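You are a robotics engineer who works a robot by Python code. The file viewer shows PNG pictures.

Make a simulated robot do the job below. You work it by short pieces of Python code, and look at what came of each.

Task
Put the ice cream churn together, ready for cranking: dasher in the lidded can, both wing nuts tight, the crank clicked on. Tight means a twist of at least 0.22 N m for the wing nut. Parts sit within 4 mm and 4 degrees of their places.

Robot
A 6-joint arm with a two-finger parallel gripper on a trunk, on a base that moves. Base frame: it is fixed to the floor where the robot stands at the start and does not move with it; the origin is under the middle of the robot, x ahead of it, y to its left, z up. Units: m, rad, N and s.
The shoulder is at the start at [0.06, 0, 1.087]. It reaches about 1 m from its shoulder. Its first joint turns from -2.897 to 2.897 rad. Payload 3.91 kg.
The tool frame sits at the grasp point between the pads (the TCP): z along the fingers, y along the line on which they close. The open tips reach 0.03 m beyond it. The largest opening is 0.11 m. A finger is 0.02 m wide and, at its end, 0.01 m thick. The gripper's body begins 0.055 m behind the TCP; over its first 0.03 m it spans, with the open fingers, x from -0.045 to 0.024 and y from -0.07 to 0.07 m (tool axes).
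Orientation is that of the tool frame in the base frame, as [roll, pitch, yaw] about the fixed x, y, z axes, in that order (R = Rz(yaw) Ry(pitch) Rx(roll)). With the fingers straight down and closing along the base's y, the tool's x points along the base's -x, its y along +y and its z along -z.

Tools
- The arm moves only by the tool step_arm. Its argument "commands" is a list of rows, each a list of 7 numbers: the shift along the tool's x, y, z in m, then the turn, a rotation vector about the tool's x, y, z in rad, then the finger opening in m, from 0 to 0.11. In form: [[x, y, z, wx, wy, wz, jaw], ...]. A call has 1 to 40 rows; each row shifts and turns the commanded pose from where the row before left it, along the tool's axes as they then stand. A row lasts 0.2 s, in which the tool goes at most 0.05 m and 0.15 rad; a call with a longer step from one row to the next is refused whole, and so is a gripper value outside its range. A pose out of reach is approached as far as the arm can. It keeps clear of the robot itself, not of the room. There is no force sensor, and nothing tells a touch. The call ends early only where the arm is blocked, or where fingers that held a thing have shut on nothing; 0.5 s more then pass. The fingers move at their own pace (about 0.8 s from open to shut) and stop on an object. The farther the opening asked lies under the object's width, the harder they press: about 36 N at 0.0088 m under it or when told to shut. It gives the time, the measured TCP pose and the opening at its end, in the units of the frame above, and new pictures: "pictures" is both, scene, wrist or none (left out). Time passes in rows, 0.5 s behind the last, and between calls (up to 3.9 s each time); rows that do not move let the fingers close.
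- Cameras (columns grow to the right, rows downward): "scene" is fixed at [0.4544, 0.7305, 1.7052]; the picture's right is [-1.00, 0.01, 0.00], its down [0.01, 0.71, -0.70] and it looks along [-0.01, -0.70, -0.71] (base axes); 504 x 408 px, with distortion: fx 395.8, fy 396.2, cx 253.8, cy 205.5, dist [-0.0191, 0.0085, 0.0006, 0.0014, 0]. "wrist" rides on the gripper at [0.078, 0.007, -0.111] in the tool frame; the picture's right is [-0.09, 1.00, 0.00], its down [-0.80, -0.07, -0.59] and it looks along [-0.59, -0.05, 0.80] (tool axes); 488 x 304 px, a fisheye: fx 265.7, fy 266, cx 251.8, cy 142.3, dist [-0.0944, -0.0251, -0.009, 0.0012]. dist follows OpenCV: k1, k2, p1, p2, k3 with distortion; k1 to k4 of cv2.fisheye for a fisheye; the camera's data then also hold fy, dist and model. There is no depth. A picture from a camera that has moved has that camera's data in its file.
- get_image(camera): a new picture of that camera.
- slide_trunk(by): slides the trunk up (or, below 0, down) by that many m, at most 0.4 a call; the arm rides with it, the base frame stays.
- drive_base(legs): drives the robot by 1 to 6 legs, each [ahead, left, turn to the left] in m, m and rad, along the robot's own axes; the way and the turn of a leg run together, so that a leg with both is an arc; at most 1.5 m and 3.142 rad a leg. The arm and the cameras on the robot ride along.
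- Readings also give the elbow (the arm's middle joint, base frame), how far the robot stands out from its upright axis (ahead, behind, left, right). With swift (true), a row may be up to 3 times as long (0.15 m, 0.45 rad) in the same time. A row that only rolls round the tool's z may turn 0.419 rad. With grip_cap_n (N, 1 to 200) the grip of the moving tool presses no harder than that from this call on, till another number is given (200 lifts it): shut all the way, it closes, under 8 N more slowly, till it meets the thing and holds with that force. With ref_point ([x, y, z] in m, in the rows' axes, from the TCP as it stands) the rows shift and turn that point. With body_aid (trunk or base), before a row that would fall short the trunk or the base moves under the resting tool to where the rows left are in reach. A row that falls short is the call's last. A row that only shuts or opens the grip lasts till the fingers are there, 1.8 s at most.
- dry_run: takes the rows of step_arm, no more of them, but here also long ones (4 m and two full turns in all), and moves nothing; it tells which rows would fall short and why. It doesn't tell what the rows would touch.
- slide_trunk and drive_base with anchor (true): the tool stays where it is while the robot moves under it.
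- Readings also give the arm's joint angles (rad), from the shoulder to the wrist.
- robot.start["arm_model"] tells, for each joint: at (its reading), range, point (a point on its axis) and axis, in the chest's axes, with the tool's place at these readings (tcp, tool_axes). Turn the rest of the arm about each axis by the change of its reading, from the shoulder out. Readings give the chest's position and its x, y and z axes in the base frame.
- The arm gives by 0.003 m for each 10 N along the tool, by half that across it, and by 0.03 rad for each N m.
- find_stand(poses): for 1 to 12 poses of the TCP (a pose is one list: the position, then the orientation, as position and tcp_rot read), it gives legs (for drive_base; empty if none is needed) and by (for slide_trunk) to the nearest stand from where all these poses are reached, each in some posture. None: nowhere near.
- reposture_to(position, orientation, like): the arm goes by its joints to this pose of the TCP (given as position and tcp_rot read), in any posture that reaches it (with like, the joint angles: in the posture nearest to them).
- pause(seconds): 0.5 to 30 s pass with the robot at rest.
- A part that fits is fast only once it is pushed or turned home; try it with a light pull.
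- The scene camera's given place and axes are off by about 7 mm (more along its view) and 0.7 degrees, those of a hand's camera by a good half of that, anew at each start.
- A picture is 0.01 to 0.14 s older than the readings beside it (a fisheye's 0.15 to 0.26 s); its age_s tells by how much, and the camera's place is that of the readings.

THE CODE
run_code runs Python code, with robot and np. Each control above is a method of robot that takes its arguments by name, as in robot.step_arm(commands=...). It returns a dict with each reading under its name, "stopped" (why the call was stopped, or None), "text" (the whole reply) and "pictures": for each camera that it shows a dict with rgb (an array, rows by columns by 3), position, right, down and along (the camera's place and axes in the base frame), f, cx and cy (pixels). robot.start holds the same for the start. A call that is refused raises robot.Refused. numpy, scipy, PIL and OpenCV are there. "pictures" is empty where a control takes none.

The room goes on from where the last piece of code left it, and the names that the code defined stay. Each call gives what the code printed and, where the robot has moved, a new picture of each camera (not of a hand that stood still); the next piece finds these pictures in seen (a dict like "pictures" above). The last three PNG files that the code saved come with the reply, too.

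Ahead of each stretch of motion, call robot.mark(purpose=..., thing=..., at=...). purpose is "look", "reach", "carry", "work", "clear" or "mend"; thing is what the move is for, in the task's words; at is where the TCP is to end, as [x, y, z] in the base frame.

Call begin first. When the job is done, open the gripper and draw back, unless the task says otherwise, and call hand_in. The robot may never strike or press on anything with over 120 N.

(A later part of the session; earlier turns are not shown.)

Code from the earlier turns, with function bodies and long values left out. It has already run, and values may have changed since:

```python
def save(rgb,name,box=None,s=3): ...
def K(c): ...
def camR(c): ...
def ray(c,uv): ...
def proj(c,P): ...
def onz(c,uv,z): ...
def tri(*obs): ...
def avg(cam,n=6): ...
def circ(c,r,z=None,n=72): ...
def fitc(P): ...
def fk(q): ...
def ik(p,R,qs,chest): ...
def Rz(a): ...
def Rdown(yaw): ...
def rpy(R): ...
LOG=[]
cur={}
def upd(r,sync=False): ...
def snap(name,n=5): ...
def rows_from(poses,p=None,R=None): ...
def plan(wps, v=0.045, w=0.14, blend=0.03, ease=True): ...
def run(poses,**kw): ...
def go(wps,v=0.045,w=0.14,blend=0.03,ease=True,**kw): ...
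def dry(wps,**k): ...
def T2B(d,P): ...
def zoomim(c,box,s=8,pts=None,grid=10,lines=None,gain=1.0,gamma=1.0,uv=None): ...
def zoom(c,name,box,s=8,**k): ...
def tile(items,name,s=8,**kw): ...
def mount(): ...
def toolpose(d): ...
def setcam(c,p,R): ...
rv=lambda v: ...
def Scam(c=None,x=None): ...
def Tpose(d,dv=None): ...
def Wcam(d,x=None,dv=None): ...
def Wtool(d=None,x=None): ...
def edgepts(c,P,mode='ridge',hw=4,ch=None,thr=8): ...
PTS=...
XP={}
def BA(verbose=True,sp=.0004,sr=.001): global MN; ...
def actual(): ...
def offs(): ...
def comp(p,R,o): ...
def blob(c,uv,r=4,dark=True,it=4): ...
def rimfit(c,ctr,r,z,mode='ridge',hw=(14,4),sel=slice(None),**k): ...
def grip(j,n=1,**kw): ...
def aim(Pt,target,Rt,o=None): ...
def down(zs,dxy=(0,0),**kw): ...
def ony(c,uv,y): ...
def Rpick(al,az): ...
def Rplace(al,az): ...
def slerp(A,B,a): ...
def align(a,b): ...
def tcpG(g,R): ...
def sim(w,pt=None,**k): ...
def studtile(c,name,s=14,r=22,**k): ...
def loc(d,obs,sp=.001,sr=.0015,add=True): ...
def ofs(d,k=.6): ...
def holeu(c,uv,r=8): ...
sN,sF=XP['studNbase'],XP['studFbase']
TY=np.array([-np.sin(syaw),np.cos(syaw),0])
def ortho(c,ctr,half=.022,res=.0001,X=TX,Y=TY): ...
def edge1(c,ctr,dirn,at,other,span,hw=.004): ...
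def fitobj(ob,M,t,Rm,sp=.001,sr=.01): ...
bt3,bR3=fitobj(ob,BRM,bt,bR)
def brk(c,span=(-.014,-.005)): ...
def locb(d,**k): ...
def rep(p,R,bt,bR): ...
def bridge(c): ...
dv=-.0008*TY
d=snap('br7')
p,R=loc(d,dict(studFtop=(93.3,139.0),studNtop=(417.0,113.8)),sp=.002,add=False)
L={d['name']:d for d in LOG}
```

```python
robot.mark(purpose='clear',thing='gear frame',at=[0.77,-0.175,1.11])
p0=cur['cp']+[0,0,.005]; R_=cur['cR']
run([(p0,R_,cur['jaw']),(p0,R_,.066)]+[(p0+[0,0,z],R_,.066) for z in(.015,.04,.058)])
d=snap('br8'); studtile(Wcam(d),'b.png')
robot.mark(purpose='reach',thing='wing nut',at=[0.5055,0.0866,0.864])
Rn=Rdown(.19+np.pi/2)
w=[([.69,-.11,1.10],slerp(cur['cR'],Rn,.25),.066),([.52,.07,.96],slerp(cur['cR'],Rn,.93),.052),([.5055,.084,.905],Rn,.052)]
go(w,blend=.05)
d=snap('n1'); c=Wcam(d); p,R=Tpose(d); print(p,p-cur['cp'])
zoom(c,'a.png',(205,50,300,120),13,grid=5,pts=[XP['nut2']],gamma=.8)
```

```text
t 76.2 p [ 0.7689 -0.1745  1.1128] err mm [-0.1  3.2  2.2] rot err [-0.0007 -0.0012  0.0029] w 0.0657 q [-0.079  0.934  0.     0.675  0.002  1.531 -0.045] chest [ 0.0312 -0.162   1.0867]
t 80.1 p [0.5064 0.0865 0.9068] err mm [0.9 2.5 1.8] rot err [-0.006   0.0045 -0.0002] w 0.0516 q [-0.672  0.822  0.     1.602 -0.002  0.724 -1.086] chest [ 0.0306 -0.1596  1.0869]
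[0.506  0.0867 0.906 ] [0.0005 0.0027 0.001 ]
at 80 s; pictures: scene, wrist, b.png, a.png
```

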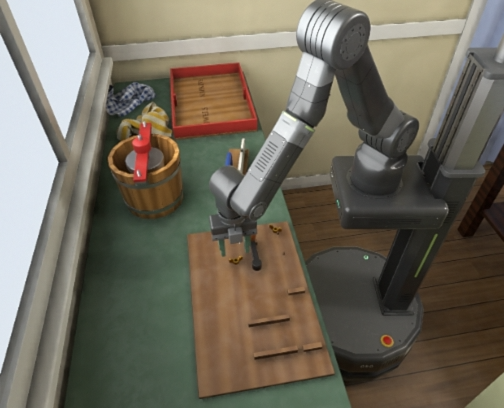

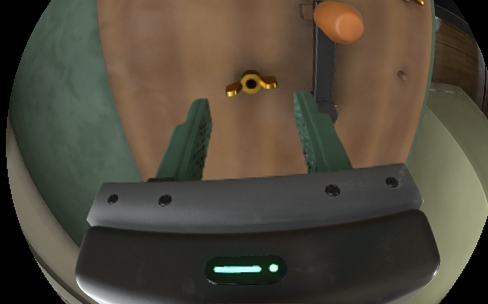

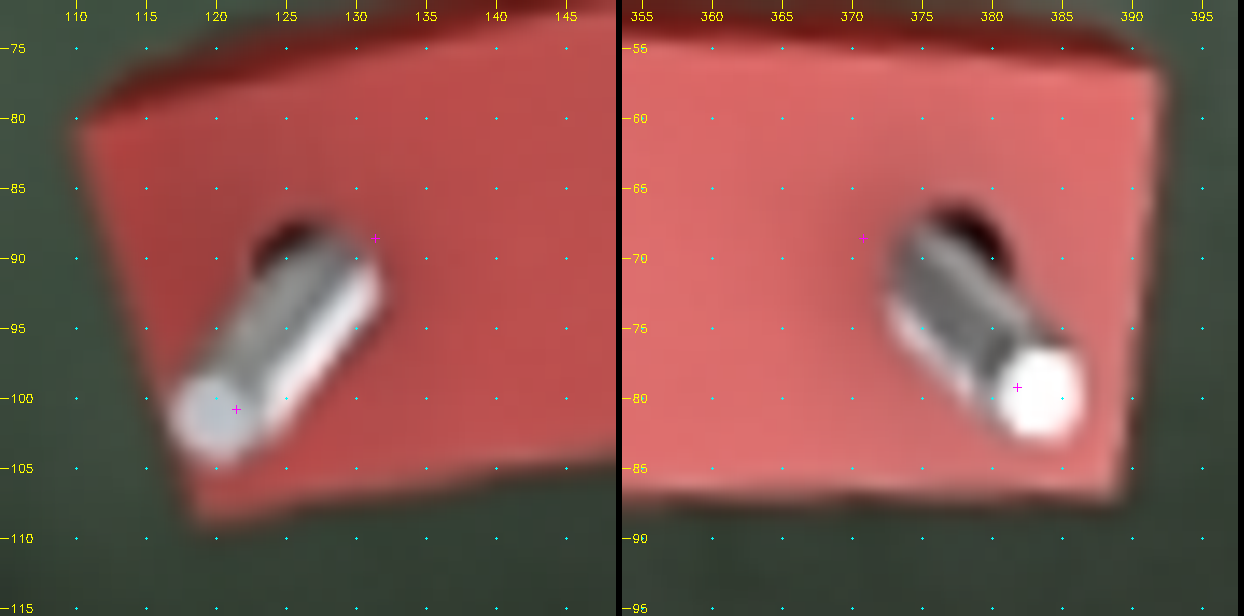

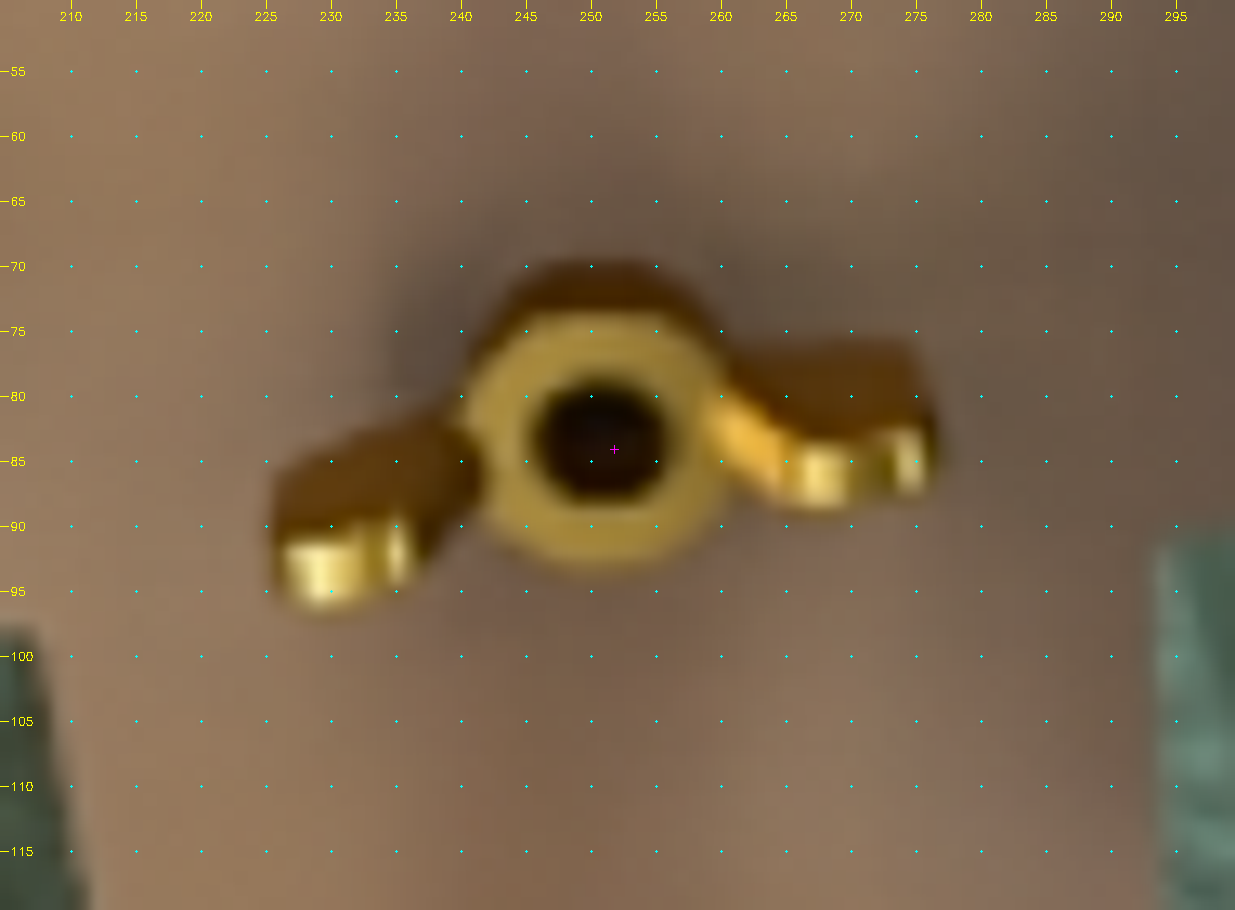

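```python
L={d['name']:d for d in LOG}
PTS['nut2']['n1']=tuple(blob(c,(250.8,83.5),7.5)); c2=Wcam(L['li2']); PTS['nut2']['li2']=tuple(blob(c2,(104,10.8),7)); PTS['lidhole']['li2']=tuple(blob(c2,(251.7,115),14))
PTS['studFtop']['br8']=(119.9,101.4); PTS['studNtop']['br8']=(383.5,79.6)
import io,contextlib
def BAq(keys):
    b=io.StringIO()
    with contextlib.redirect_stdout(b): BA(sp=.001,sr=.0012)
    for l in b.getvalue().splitlines():
        if any(l.startswith(k) for k in keys) or ('{' in l and '{}' not in l): print(l)
BAq(['wrist','nut','stud','board','crank','TW'])
c=Wcam(d); p,R=Tpose(d); print(p-cur['cp']); N=XP['nut2']
a,b=onz(c,(229.5,93.7),.85),onz(c,(273.0,85.0),.85); nyaw=np.arctan2(*(a-b)[1::-1]); print(a,b,nyaw,(a+b)/2)
def onplane(c,uv,P,n):
    dd=ray(c,uv); return c['position']+dd*((P-c['position'])@n)/(dd@n)
wv=np.array([np.cos(nyaw),np.sin(nyaw),0]); nn=np.array([-wv[1],wv[0],0])
for uv in[(225.3,85.5),(225.3,90.3),(230,91.2),(238,81.3),(274.6,75.6),(276.3,81),(270,83.3),(262,76.5)]:
    q=onplane(c,uv,N-.0018*nn,nn)-N; print(uv,round(q@wv,4),round(q[2],4))
print(onplane(c,(250.5,69.5),N-.008*nn,nn)-N,onplane(c,(250.5,73.5),N-.008*nn,nn)-N)
```

```text
TW [[0.8, -0.9], [0.6, 0.4], [-0.8, -0.3], [-0.8, 0.4]]
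wrist [ 0.0016 -0.0004 -0.0033 -0.005   0.0013 -0.0004] [0.0004 0.0004 0.0005 0.0011 0.0016 0.001 ] [ 0.0781  0.0068 -0.1113]
boardA [ 0.3546 -0.0645  0.827 ] [0.6 0.8 0.8]
boardB [ 0.649  -0.0156  0.8271] [0.7 0.7 0.8]
nut2 [0.5056 0.0862 0.8383] [0.5 0.6 0.8]
nut1 [ 0.3929 -0.0254  0.8383] [0.6 0.7 0.8]
crankhub [0.4482 0.1009 0.8498] [0.6 0.6 1. ]
studNtop [ 0.7579 -0.0597  1.0347] [0.5 0.5 0.7]
studNbase [ 0.7579 -0.0598  1.0092] [0.5 0.5 0.7]
studFtop [ 0.7862 -0.2905  1.0346] [0.5 0.5 0.7]
studFbase [ 0.7861 -0.2906  1.0092] [0.5 0.5 0.7]
[-0.      0.0027  0.0009]
[0.5206 0.0905 0.85  ] [0.4906 0.0808 0.85  ] 0.31350558751143737 [0.5056 0.0856 0.85  ]
(225.3, 85.5) 0.0196 -0.0024
(225.3, 90.3) 0.0188 0.0068
(230, 91.2) 0.015 0.0103
(238, 81.3) 0.0097 -0.0053
(274.6, 75.6) -0.0185 -0.0022
(276.3, 81) -0.0188 0.0085
(270, 83.3) -0.0141 0.0105
(262, 76.5) -0.009 -0.0051
[ 0.0011 -0.0081 -0.0088] [ 0.0011 -0.008  -0.0001]
at 80 s; pictures: none, as the robot has not moved
```

```python
Rn=Rdown(nyaw+np.pi/2); o=ofs(d)
p1,R1=aim([0,0,.025],N,Rn,o)
go([(p1+[0,0,.018],R1,.052),(p1,R1,.052)],v=.016,blend=.01)
d=snap('n2'); c=Wcam(d); p,R=Tpose(d); u=blob(c,proj(c,N),9); h=onz(c,u,N[2]); print(u,p-cur['cp'],R.T@(h-p),R[:,2])
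def nutlines(ctr,Rm):
    # Rm: x across, y along the wings, z down; ctr: middle of the hub's top
    ls=[circ([0,0,0],.0082,n=30),circ([0,0,0],.004,n=20)]
    for sg in(-1,1): ls.append(np.array([[.0018,sg*.009,.0052],[.0018,sg*.0188,.0023],[.0018,sg*.0188,-.008],[.0018,sg*.015,-.0105],[-.0018,sg*.015,-.0105]]))
    return [ctr+l@Rm.T for l in ls]
zoom(c,'a.png',(200,75,305,145),12,grid=5,lines=nutlines(h,Rn),gamma=.8)
```

```text
t 81.3 p [0.5065 0.0866 0.8615] err mm [ 0.9  3.  -0.9] rot err [-0.0027  0.0028  0.0024] w 0.0516 q [-0.67   0.911  0.     1.607  0.002  0.623 -1.22 ] chest [ 0.0308 -0.1595  1.0869]
[252.0754 112.8284] [ 0.0011  0.0026 -0.0004] [-0.      0.0001  0.0237] [-0.0012 -0.0004 -1.    ]
at 81 s; pictures: scene, wrist, a.png
```

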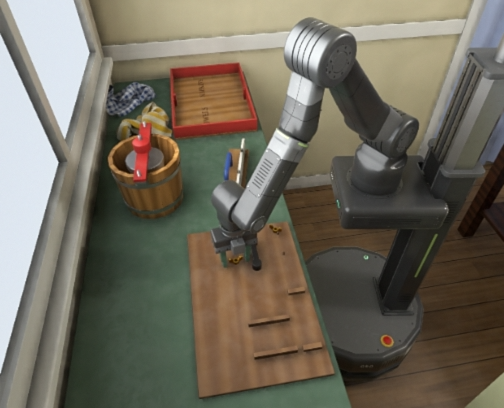

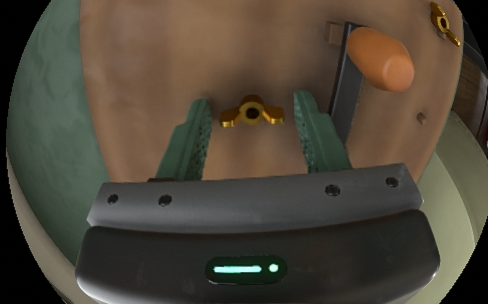

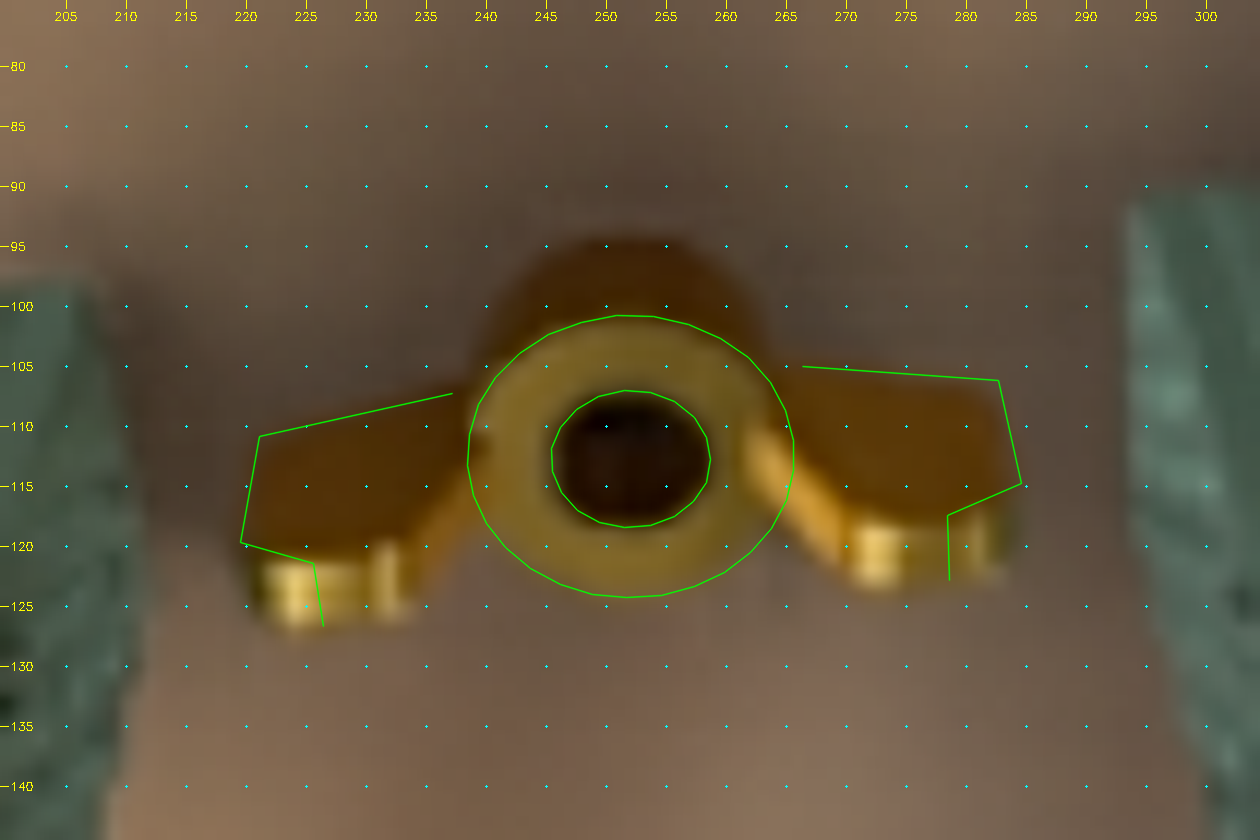

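```python
grip(0.028)
d=snap('n3'); Wt=Wtool(d); u=blob(Wt,(252,112.8),9); nt=onz(Wt,u,.0242); print(u,nt)
zoom(Wt,'a.png',(200,75,305,145),12,grid=5,lines=nutlines(nt,np.eye(3)),gamma=.8)
nrm=np.array([.9867,.1627,0]); Sc=Scam()
print('stud',sF@nrm,'wall foot',[round(onz(Sc,u,.819)@nrm,3) for u in[(95,200),(80,300)]])
c7=Wcam(L['li7']); print([round(onz(c7,u,.819)@nrm,3) for u in[(430,127),(100,168)]])
tg=np.array([-nrm[1],nrm[0],0])
ls=[np.array([nrm*a+tg*t+[0,0,z] for t in np.linspace(-.9,.4,30)]) for a,z in((.885,.9),(.87,1.0),(.87,1.2))]
zoom(Sc,'b.png',(0,0,200,408),3,grid=20,lines=ls); zoom(Wcam(L['da5']),'c.png',(0,0,488,304),2.5,grid=20,lines=ls)
```

```text
t 82.1 p [0.5064 0.0866 0.8616] err mm [ 0.8  3.  -0.8] rot err [-0.0027  0.0028  0.0024] w 0.0369 q [-0.672  0.911  0.     1.606  0.     0.625 -1.218] chest [ 0.0307 -0.1595  1.0869]
[251.6476 113.9348] [-0.001  -0.0002  0.0242]
stud 0.7283728742097361 wall foot [np.float64(0.922), np.float64(0.921)]
[np.float64(0.945), np.float64(0.951)]
at 82 s; pictures: scene, wrist, a.png, b.png, c.png
```

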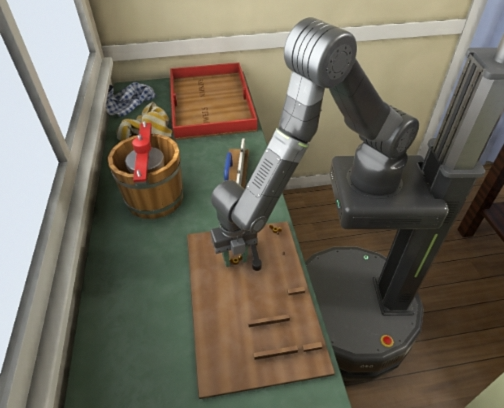

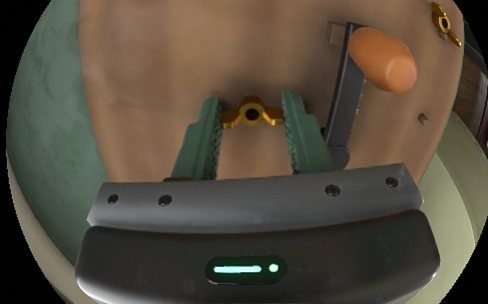

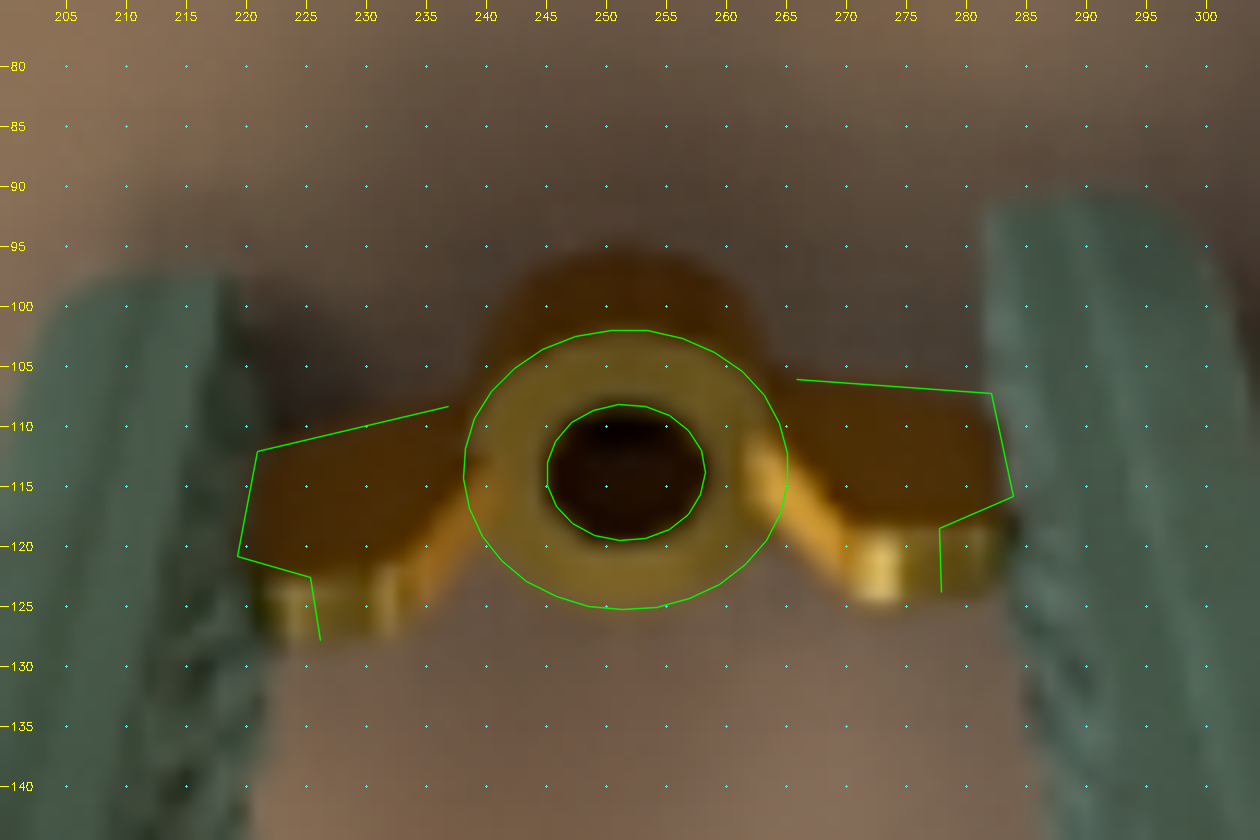

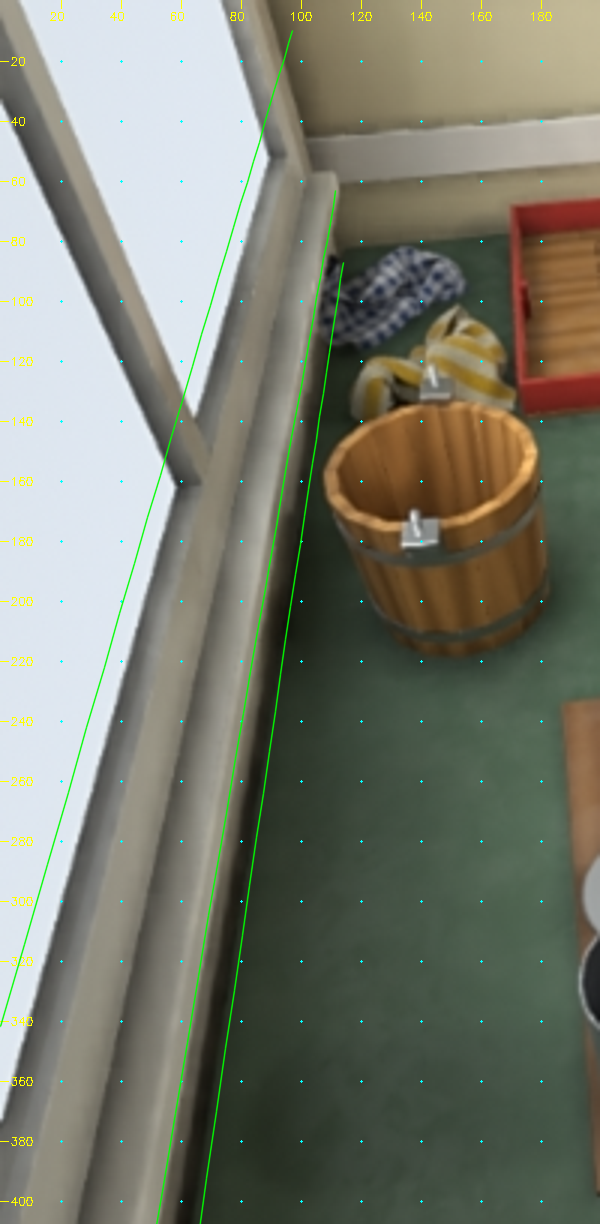

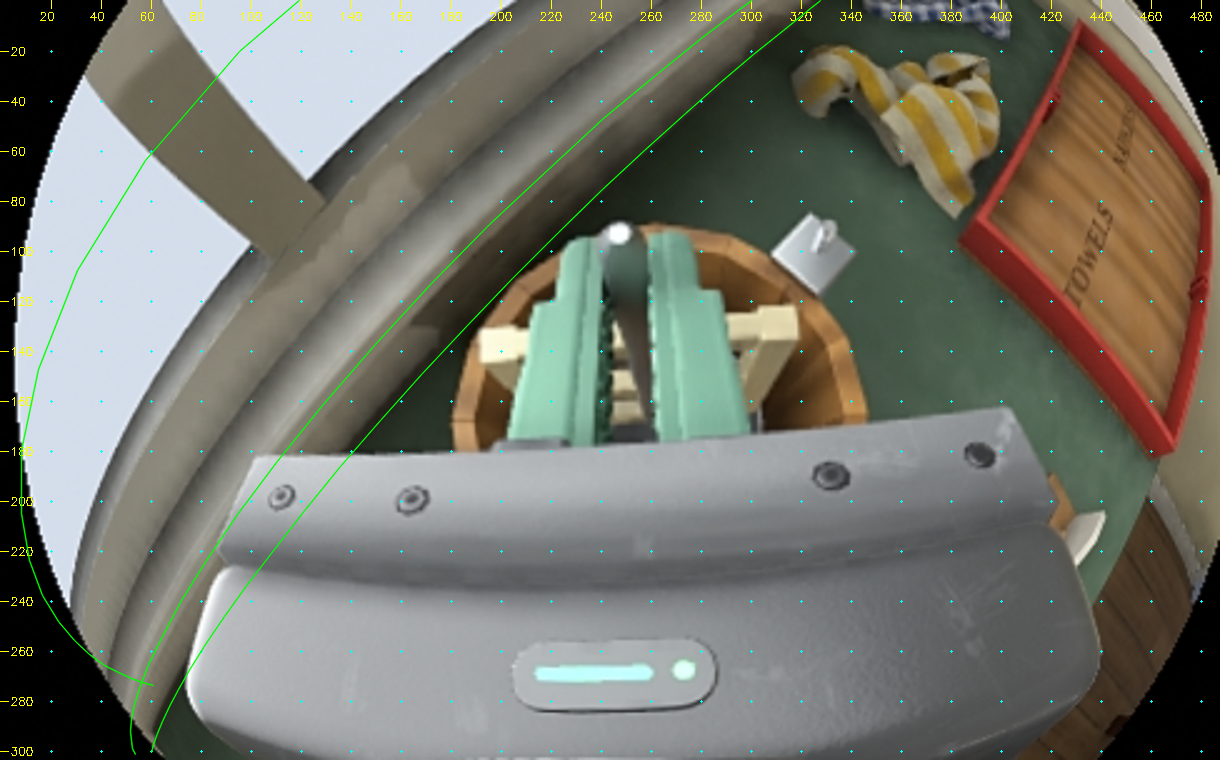

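```python
robot.mark(purpose='carry',thing='wing nut',at=[0.7862,-0.2905,1.066])
yaw0=2.75; Rt=Rdown(yaw0); SF=XP['studFtop'].copy()
p1=SF+[0,0,.022+.010]-Rt@nt-[.0005,.0015,0]
w=[(cur['cp']+[0,0,.085],None,None),([.67,-.15,1.125],slerp(cur['cR'],Rt,.7),None),(p1+[0,0,.03],Rt,None),(p1,Rt,None)]
dry(w); go(w,v=.04,blend=.04)
d=snap('n4'); c=Wcam(d); p,R=Tpose(d); print(p,p-cur['cp'],p+R@nt)
zoom(c,'a.png',(200,60,305,135),12,grid=5,lines=nutlines(p+R@nt,R),pts=[SF,SF-[0,0,.0165]])
```

```text
16 every row is in reach
t 86.5 p [ 0.7863 -0.29    1.0911] err mm [-0.3  2.6  0.3] rot err [-0.0065  0.0016 -0.0034] w 0.0369 q [ 0.087  1.035  0.     0.543 -0.007  1.566 -2.834] chest [ 0.0326 -0.1605  1.0864]
[ 0.7883 -0.2893  1.0919] [0.0017 0.0033 0.0011] [ 0.7874 -0.2889  1.0677]
at 87 s; pictures: scene, wrist, a.png
```

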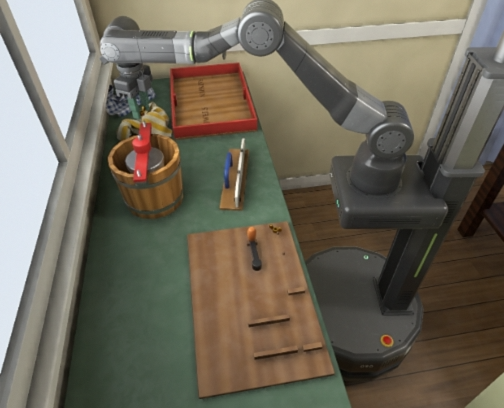

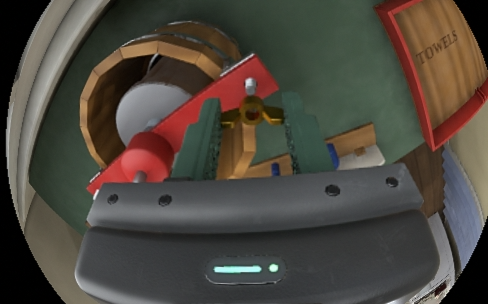

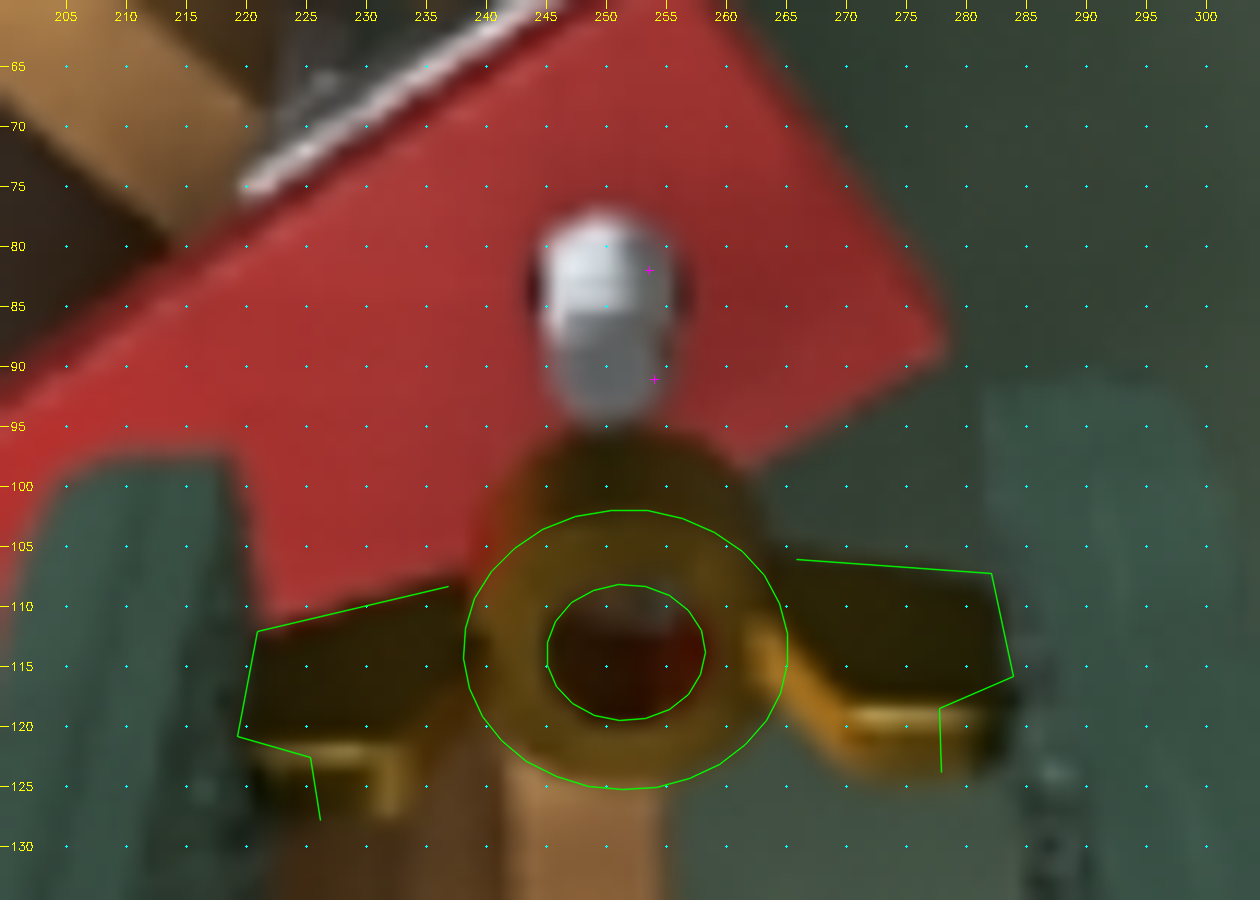

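```python
Wt=Wtool(d); s_t=onz(Wt,(250.2,90.2),.0562); print(s_t, nt)
e=R@(s_t-nt); print('stud - nut, world',e)
R1=rv(np.array([.004,-.001,0]))@cur['cR']
go([(cur['cp']+[e[0],e[1],-.016],R1,None)],v=.007)
d=snap('n5'); c=Wcam(d); p,R=Tpose(d); print(p,p-cur['cp'],p+R@nt)
Wt=Wtool(d)
zoom(Wt,'a.png',(200,60,305,135),12,grid=5,lines=nutlines(nt,np.eye(3))+[circ(nt+[0,0,.0325],.004)])
```

```text
[-0.     -0.001   0.0562] [-0.001  -0.0002  0.0242]
stud - nut, world [ 0.0012  0.0002 -0.032 ]
t 87.7 p [ 0.7882 -0.288   1.0766] err mm [0.4 4.4 1.8] rot err [ 0.0012 -0.0011 -0.0044] w 0.0369 q [ 0.089  1.04   0.     0.569  0.003  1.525 -2.836] chest [ 0.0326 -0.1605  1.0864]
[ 0.787  -0.289   1.0754] [-0.0007  0.0034  0.0006] [ 0.7862 -0.2884  1.0512]
at 88 s; pictures: scene, wrist, a.png
```

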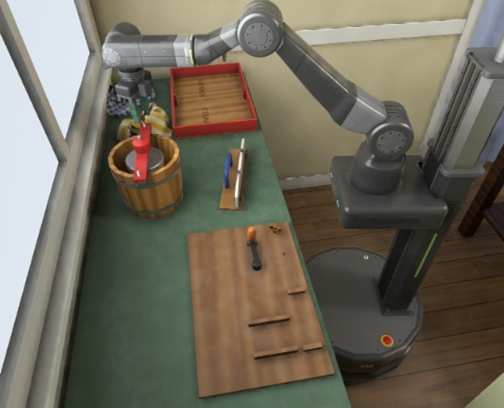

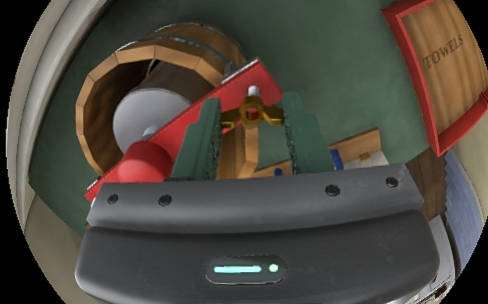

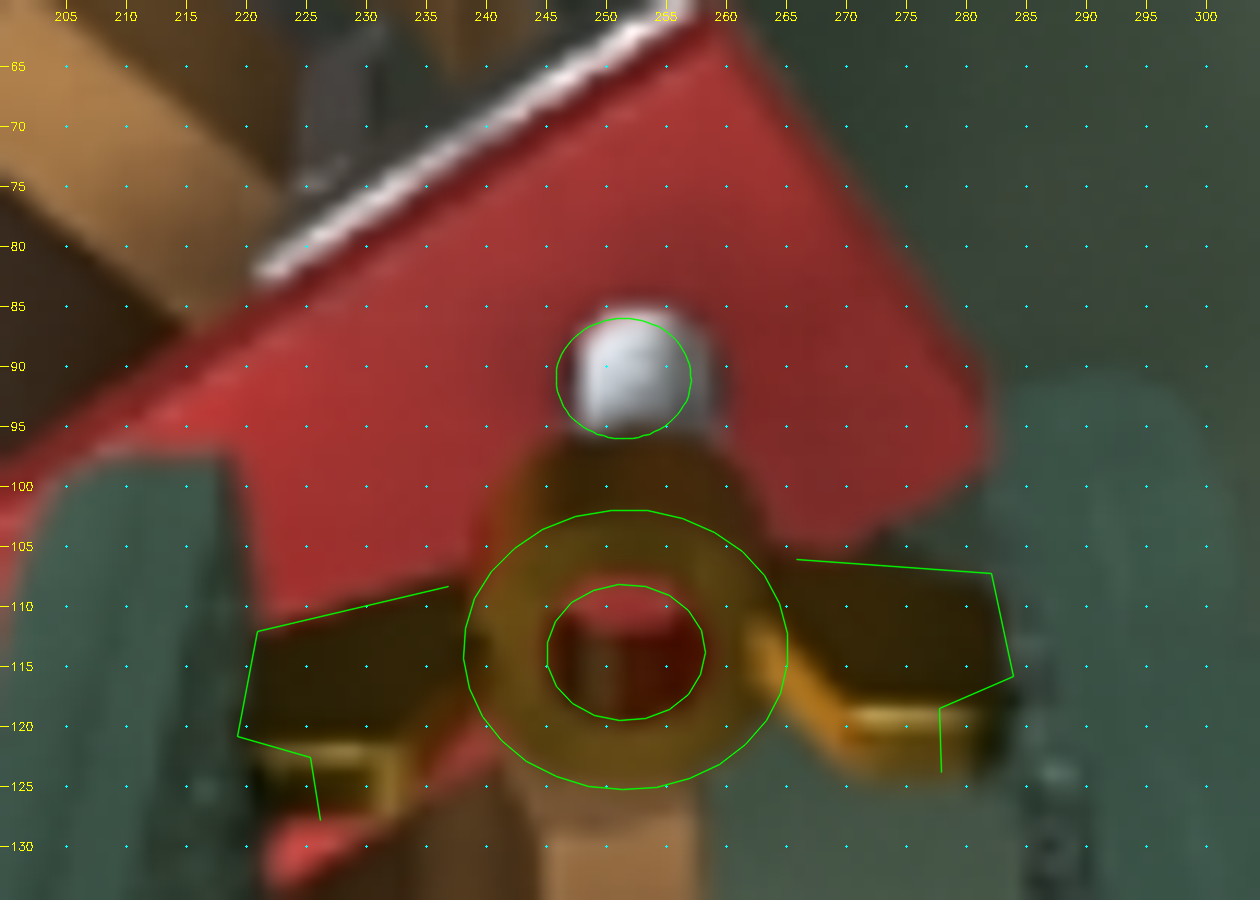

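```python
s_t=onz(Wt,(253.2,90.3),.0567); e=R@(s_t-nt); print(e)
down([.003,.006,.009,.012],e[:2]*.8)
d=snap('n6'); c=Wcam(d); p,R=Tpose(d); print(p,p-cur['cp'],p+R@nt)
def nutview(d,name,hgt,nt_=None):
    n_=nt if nt_ is None else nt_
    zoom(Wtool(d),name,(200,60,305,140),11,grid=5,lines=nutlines(n_,np.eye(3))+[circ(n_+[0,0,hgt],.004)],gamma=.8)
nutview(d,'a.png',(p+R@nt)[2]-1.018)
```

```text
[ 0.0001 -0.0013 -0.0325]
t 88.7 p [ 0.7859 -0.2911  1.0638] err mm [-1.9  2.4  1. ] rot err [-0.0007 -0.0004 -0.0044] w 0.0369 q [ 0.091  1.047  0.     0.59   0.002  1.501 -2.838] chest [ 0.0324 -0.1607  1.0864]
[ 0.7862 -0.2919  1.064 ] [-0.0016  0.0016  0.0011] [ 0.7854 -0.2912  1.0398]
at 89 s; pictures: scene, wrist, a.png
```

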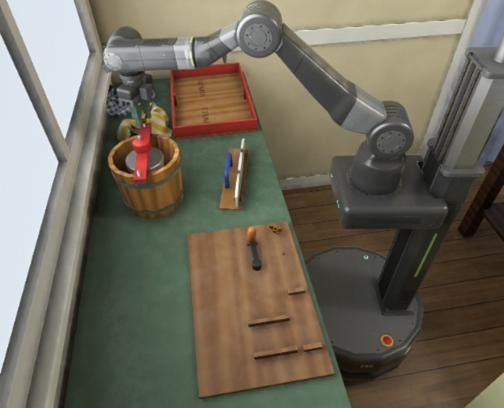

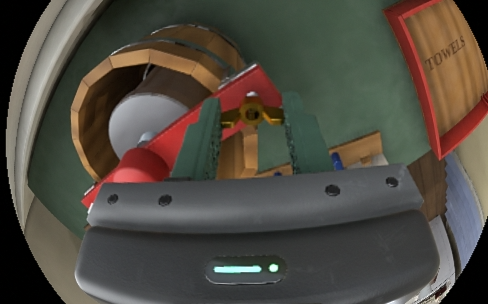

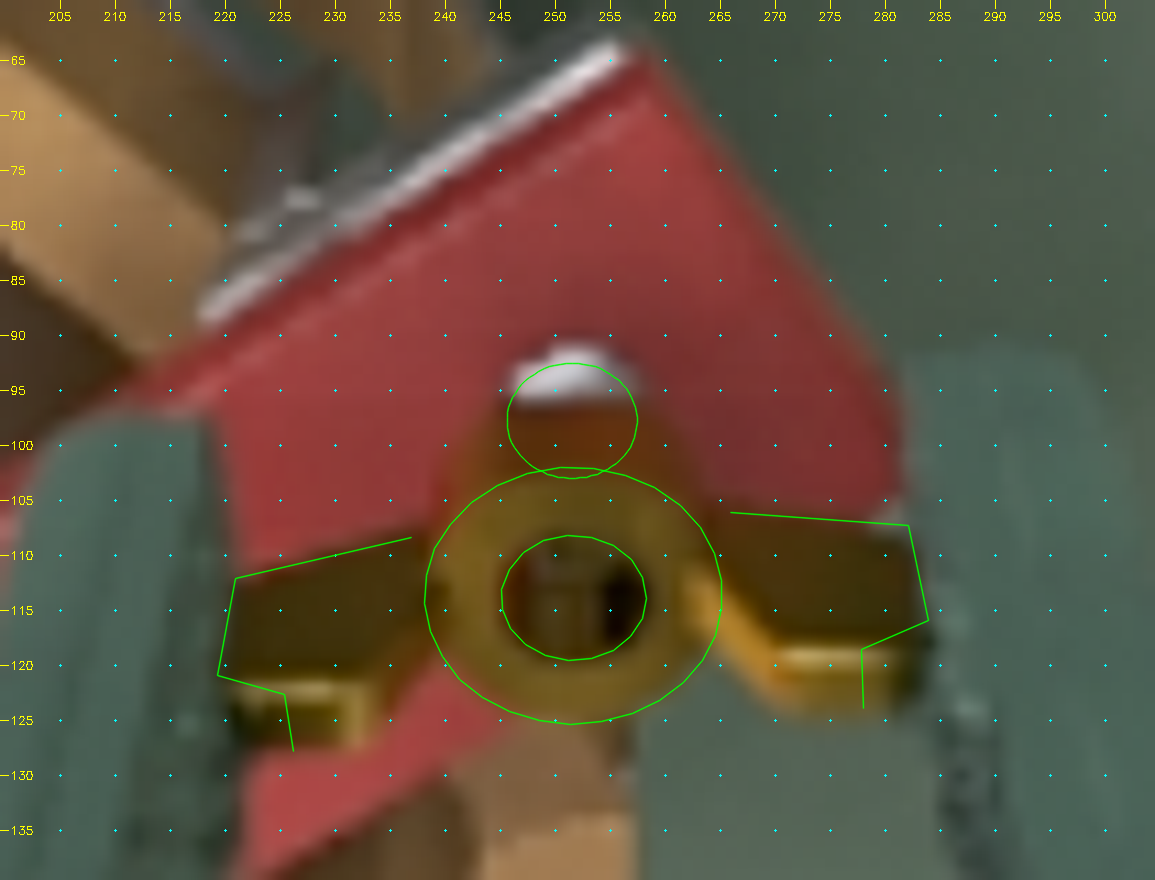

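```python
down([.002,.004],(.0005,0))
d=snap('n7'); c=Wcam(d); p,R=Tpose(d); print(p,p-cur['cp'],p+R@nt)
nutview(d,'a.png',(p+R@nt)[2]-1.018)
```

```text
t 89.5 p [ 0.7856 -0.291   1.0603] err mm [-2.7  2.5  1.5] rot err [ 0.0001  0.0015 -0.0034] w 0.0369 q [ 0.091  1.054  0.     0.588  0.003  1.497 -2.84 ] chest [ 0.0311 -0.1615  1.0862]
[ 0.7868 -0.2899  1.0608] [-0.0016  0.0036  0.0019] [ 0.7859 -0.2892  1.0366]
at 90 s; pictures: scene, wrist, a.png
```

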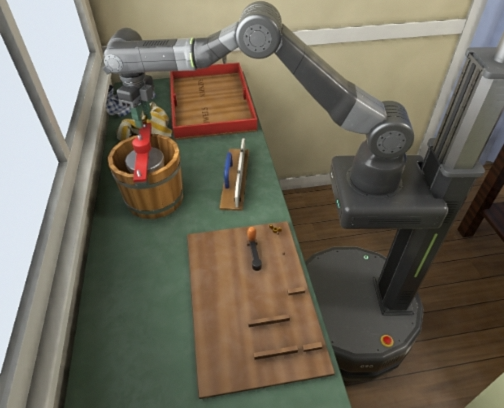

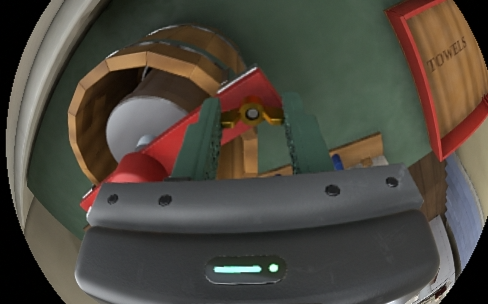

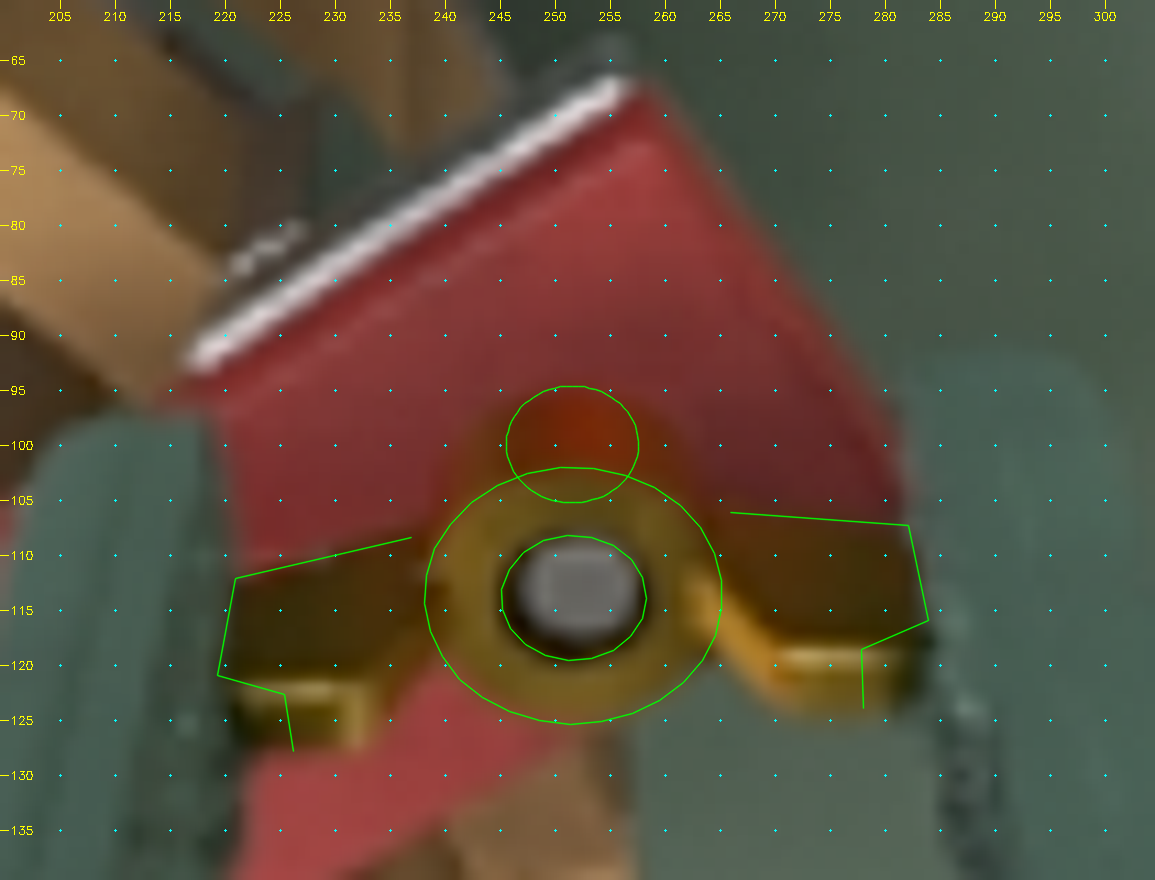

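```python
robot.mark(purpose='work',thing='wing nut',at=[0.7862,-0.2905,1.053])
def screwposes(ang,feed,piv=(0,0),step=.4,jaw=None,p0=None,R0_=None):
    p0=cur['cp'] if p0 is None else p0; R0_=cur['cR'] if R0_ is None else R0_; jaw=cur['jaw'] if jaw is None else jaw
    n=int(np.ceil(abs(ang)/step-1e-9)); pv=np.array([piv[0],piv[1],0]); out=[]
    for i in range(1,n+1):
        Rm=R0_@Rz(ang*i/n); out.append((p0+R0_@pv-Rm@pv+R0_[:,2]*feed*i/n,Rm,jaw))
    return out
p0=cur['cp']+[0,0,-.002]
ps=[(p0,cur['cR'],cur['jaw'])]+screwposes(2.4,.001,(-.0007,0),p0=p0)
try: run(ps); SW=False
except robot.Refused as ex:
    print('refused',ex); SW=True; run(ps,swift=True)
d=snap('n8'); c=Wcam(d); p,R=Tpose(d); print(p,p-cur['cp'],p+R@nt)
nutview(d,'a.png',(p+R@nt)[2]-1.018)
```

```text
t 91.4 p [ 0.7863 -0.2906  1.0573] err mm [-0.7  2.9  1.5] rot err [-0.0021 -0.0026 -0.0014] w 0.0369 q [ 0.091  1.051  0.     0.606  0.002  1.48  -0.442] chest [ 0.0316 -0.1616  1.0862]
[ 0.7857 -0.2907  1.0565] [-0.0013  0.0028  0.0007] [ 0.7868 -0.2905  1.0323]
at 91 s; pictures: scene, wrist, a.png
```

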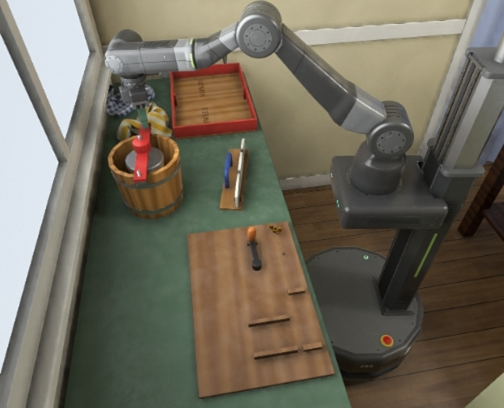

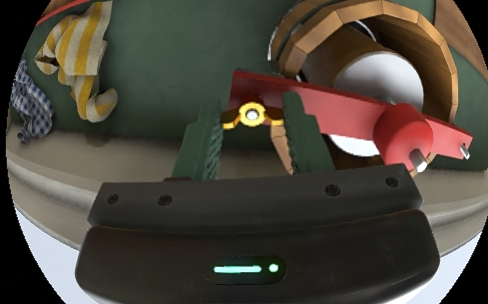

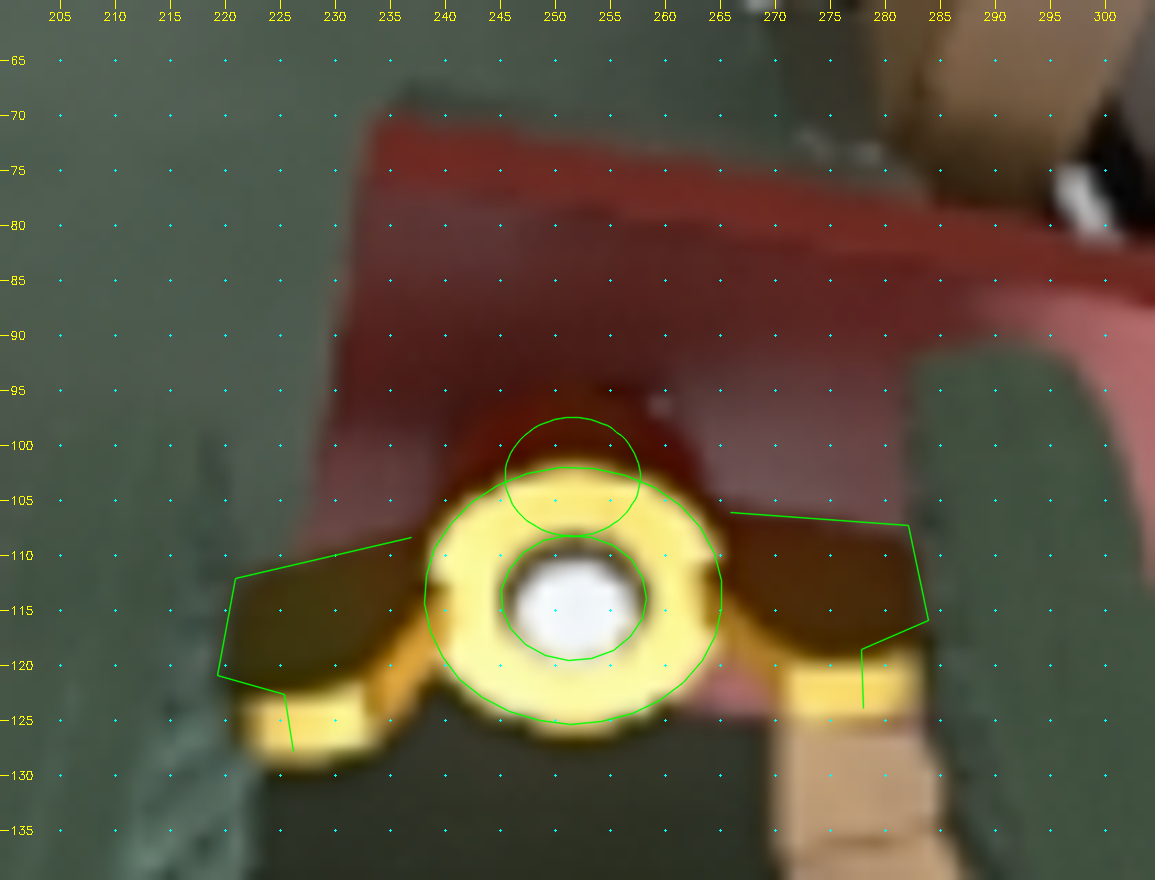

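```python
run(screwposes(1.6,.0015,(-.0007,0)),grip_cap_n=18)
d=snap('n9'); c=Wcam(d); p,R=Tpose(d); print(p,p-cur['cp'],p+R@nt)
nutview(d,'a.png',(p+R@nt)[2]-1.018)
```

```text
t 92.6 p [ 0.7866 -0.2902  1.057 ] err mm [-0.9  2.4  2.7] rot err [-0.0039  0.0038 -0.0056] w 0.037 q [0.089 1.058 0.    0.595 0.    1.491 1.161] chest [ 0.0309 -0.1617  1.0862]
[ 0.7874 -0.2905  1.056 ] [-0.0001  0.002   0.0017] [ 0.7875 -0.2915  1.0318]
at 93 s; pictures: scene, wrist, a.png
```

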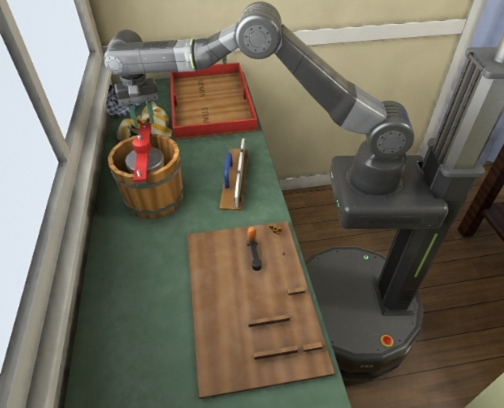

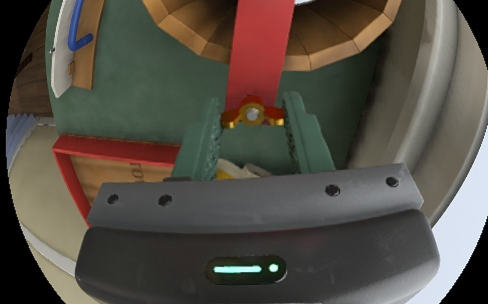

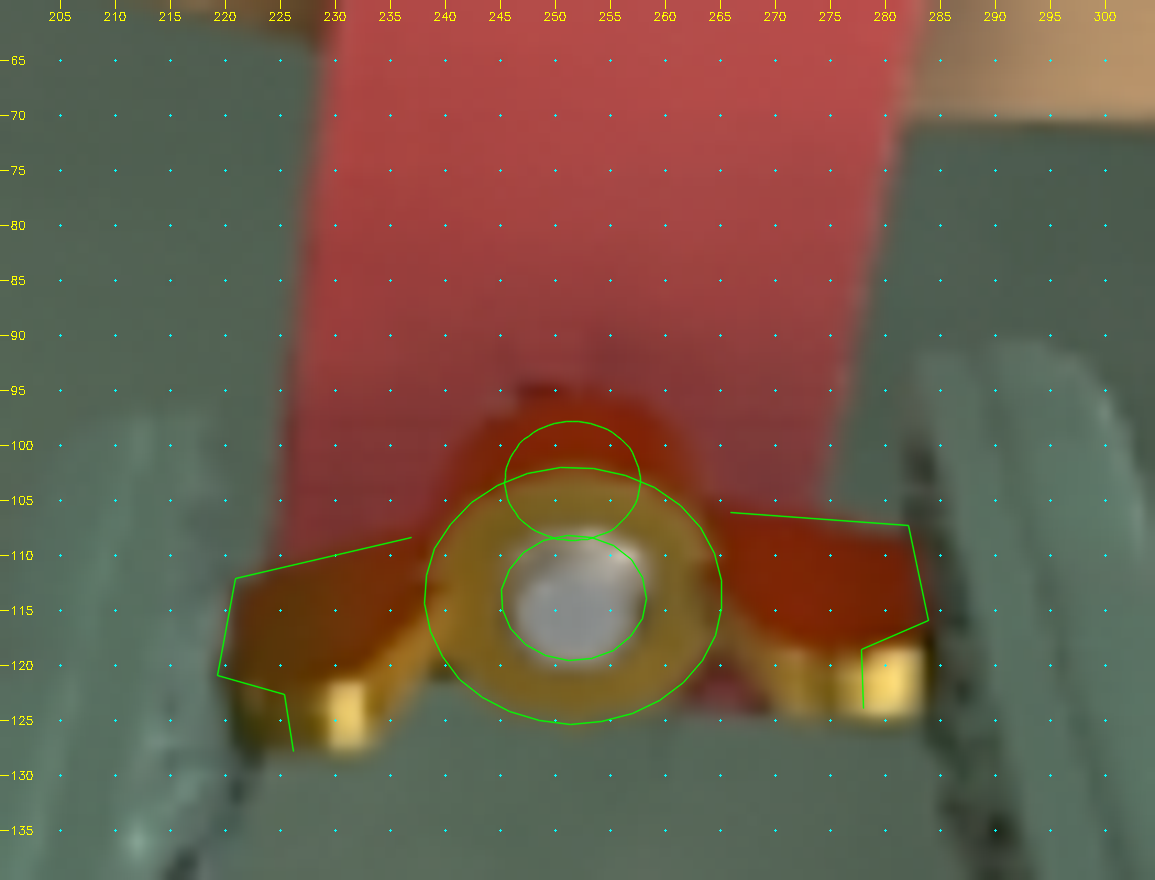

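```python
run(screwposes(1.72,.0004,(-.0007,0)))
d=snap('n10'); c=Wcam(d); p,R=Tpose(d); print(p,p-cur['cp'],p+R@nt)
nutview(d,'a.png',(p+R@nt)[2]-1.018)
L={d['name']:d for d in LOG}
tile([(Wtool(L[v]),(236,92,268,132)) for v in('n7','n8','n9','n10')],'b.png',s=10,grid=5,gamma=.8)
```

```text
t 93.9 p [ 0.7864 -0.2908  1.0562] err mm [-2.   2.3  2.3] rot err [-0.0025  0.0074 -0.0046] w 0.037 q [0.091 1.061 0.    0.586 0.002 1.497 2.882] chest [ 0.0307 -0.1614  1.0862]
[ 0.787  -0.2905  1.0546] [-0.0014  0.0026  0.0007] [ 0.7858 -0.2904  1.0304]
at 94 s; pictures: scene, wrist, a.png, b.png
```

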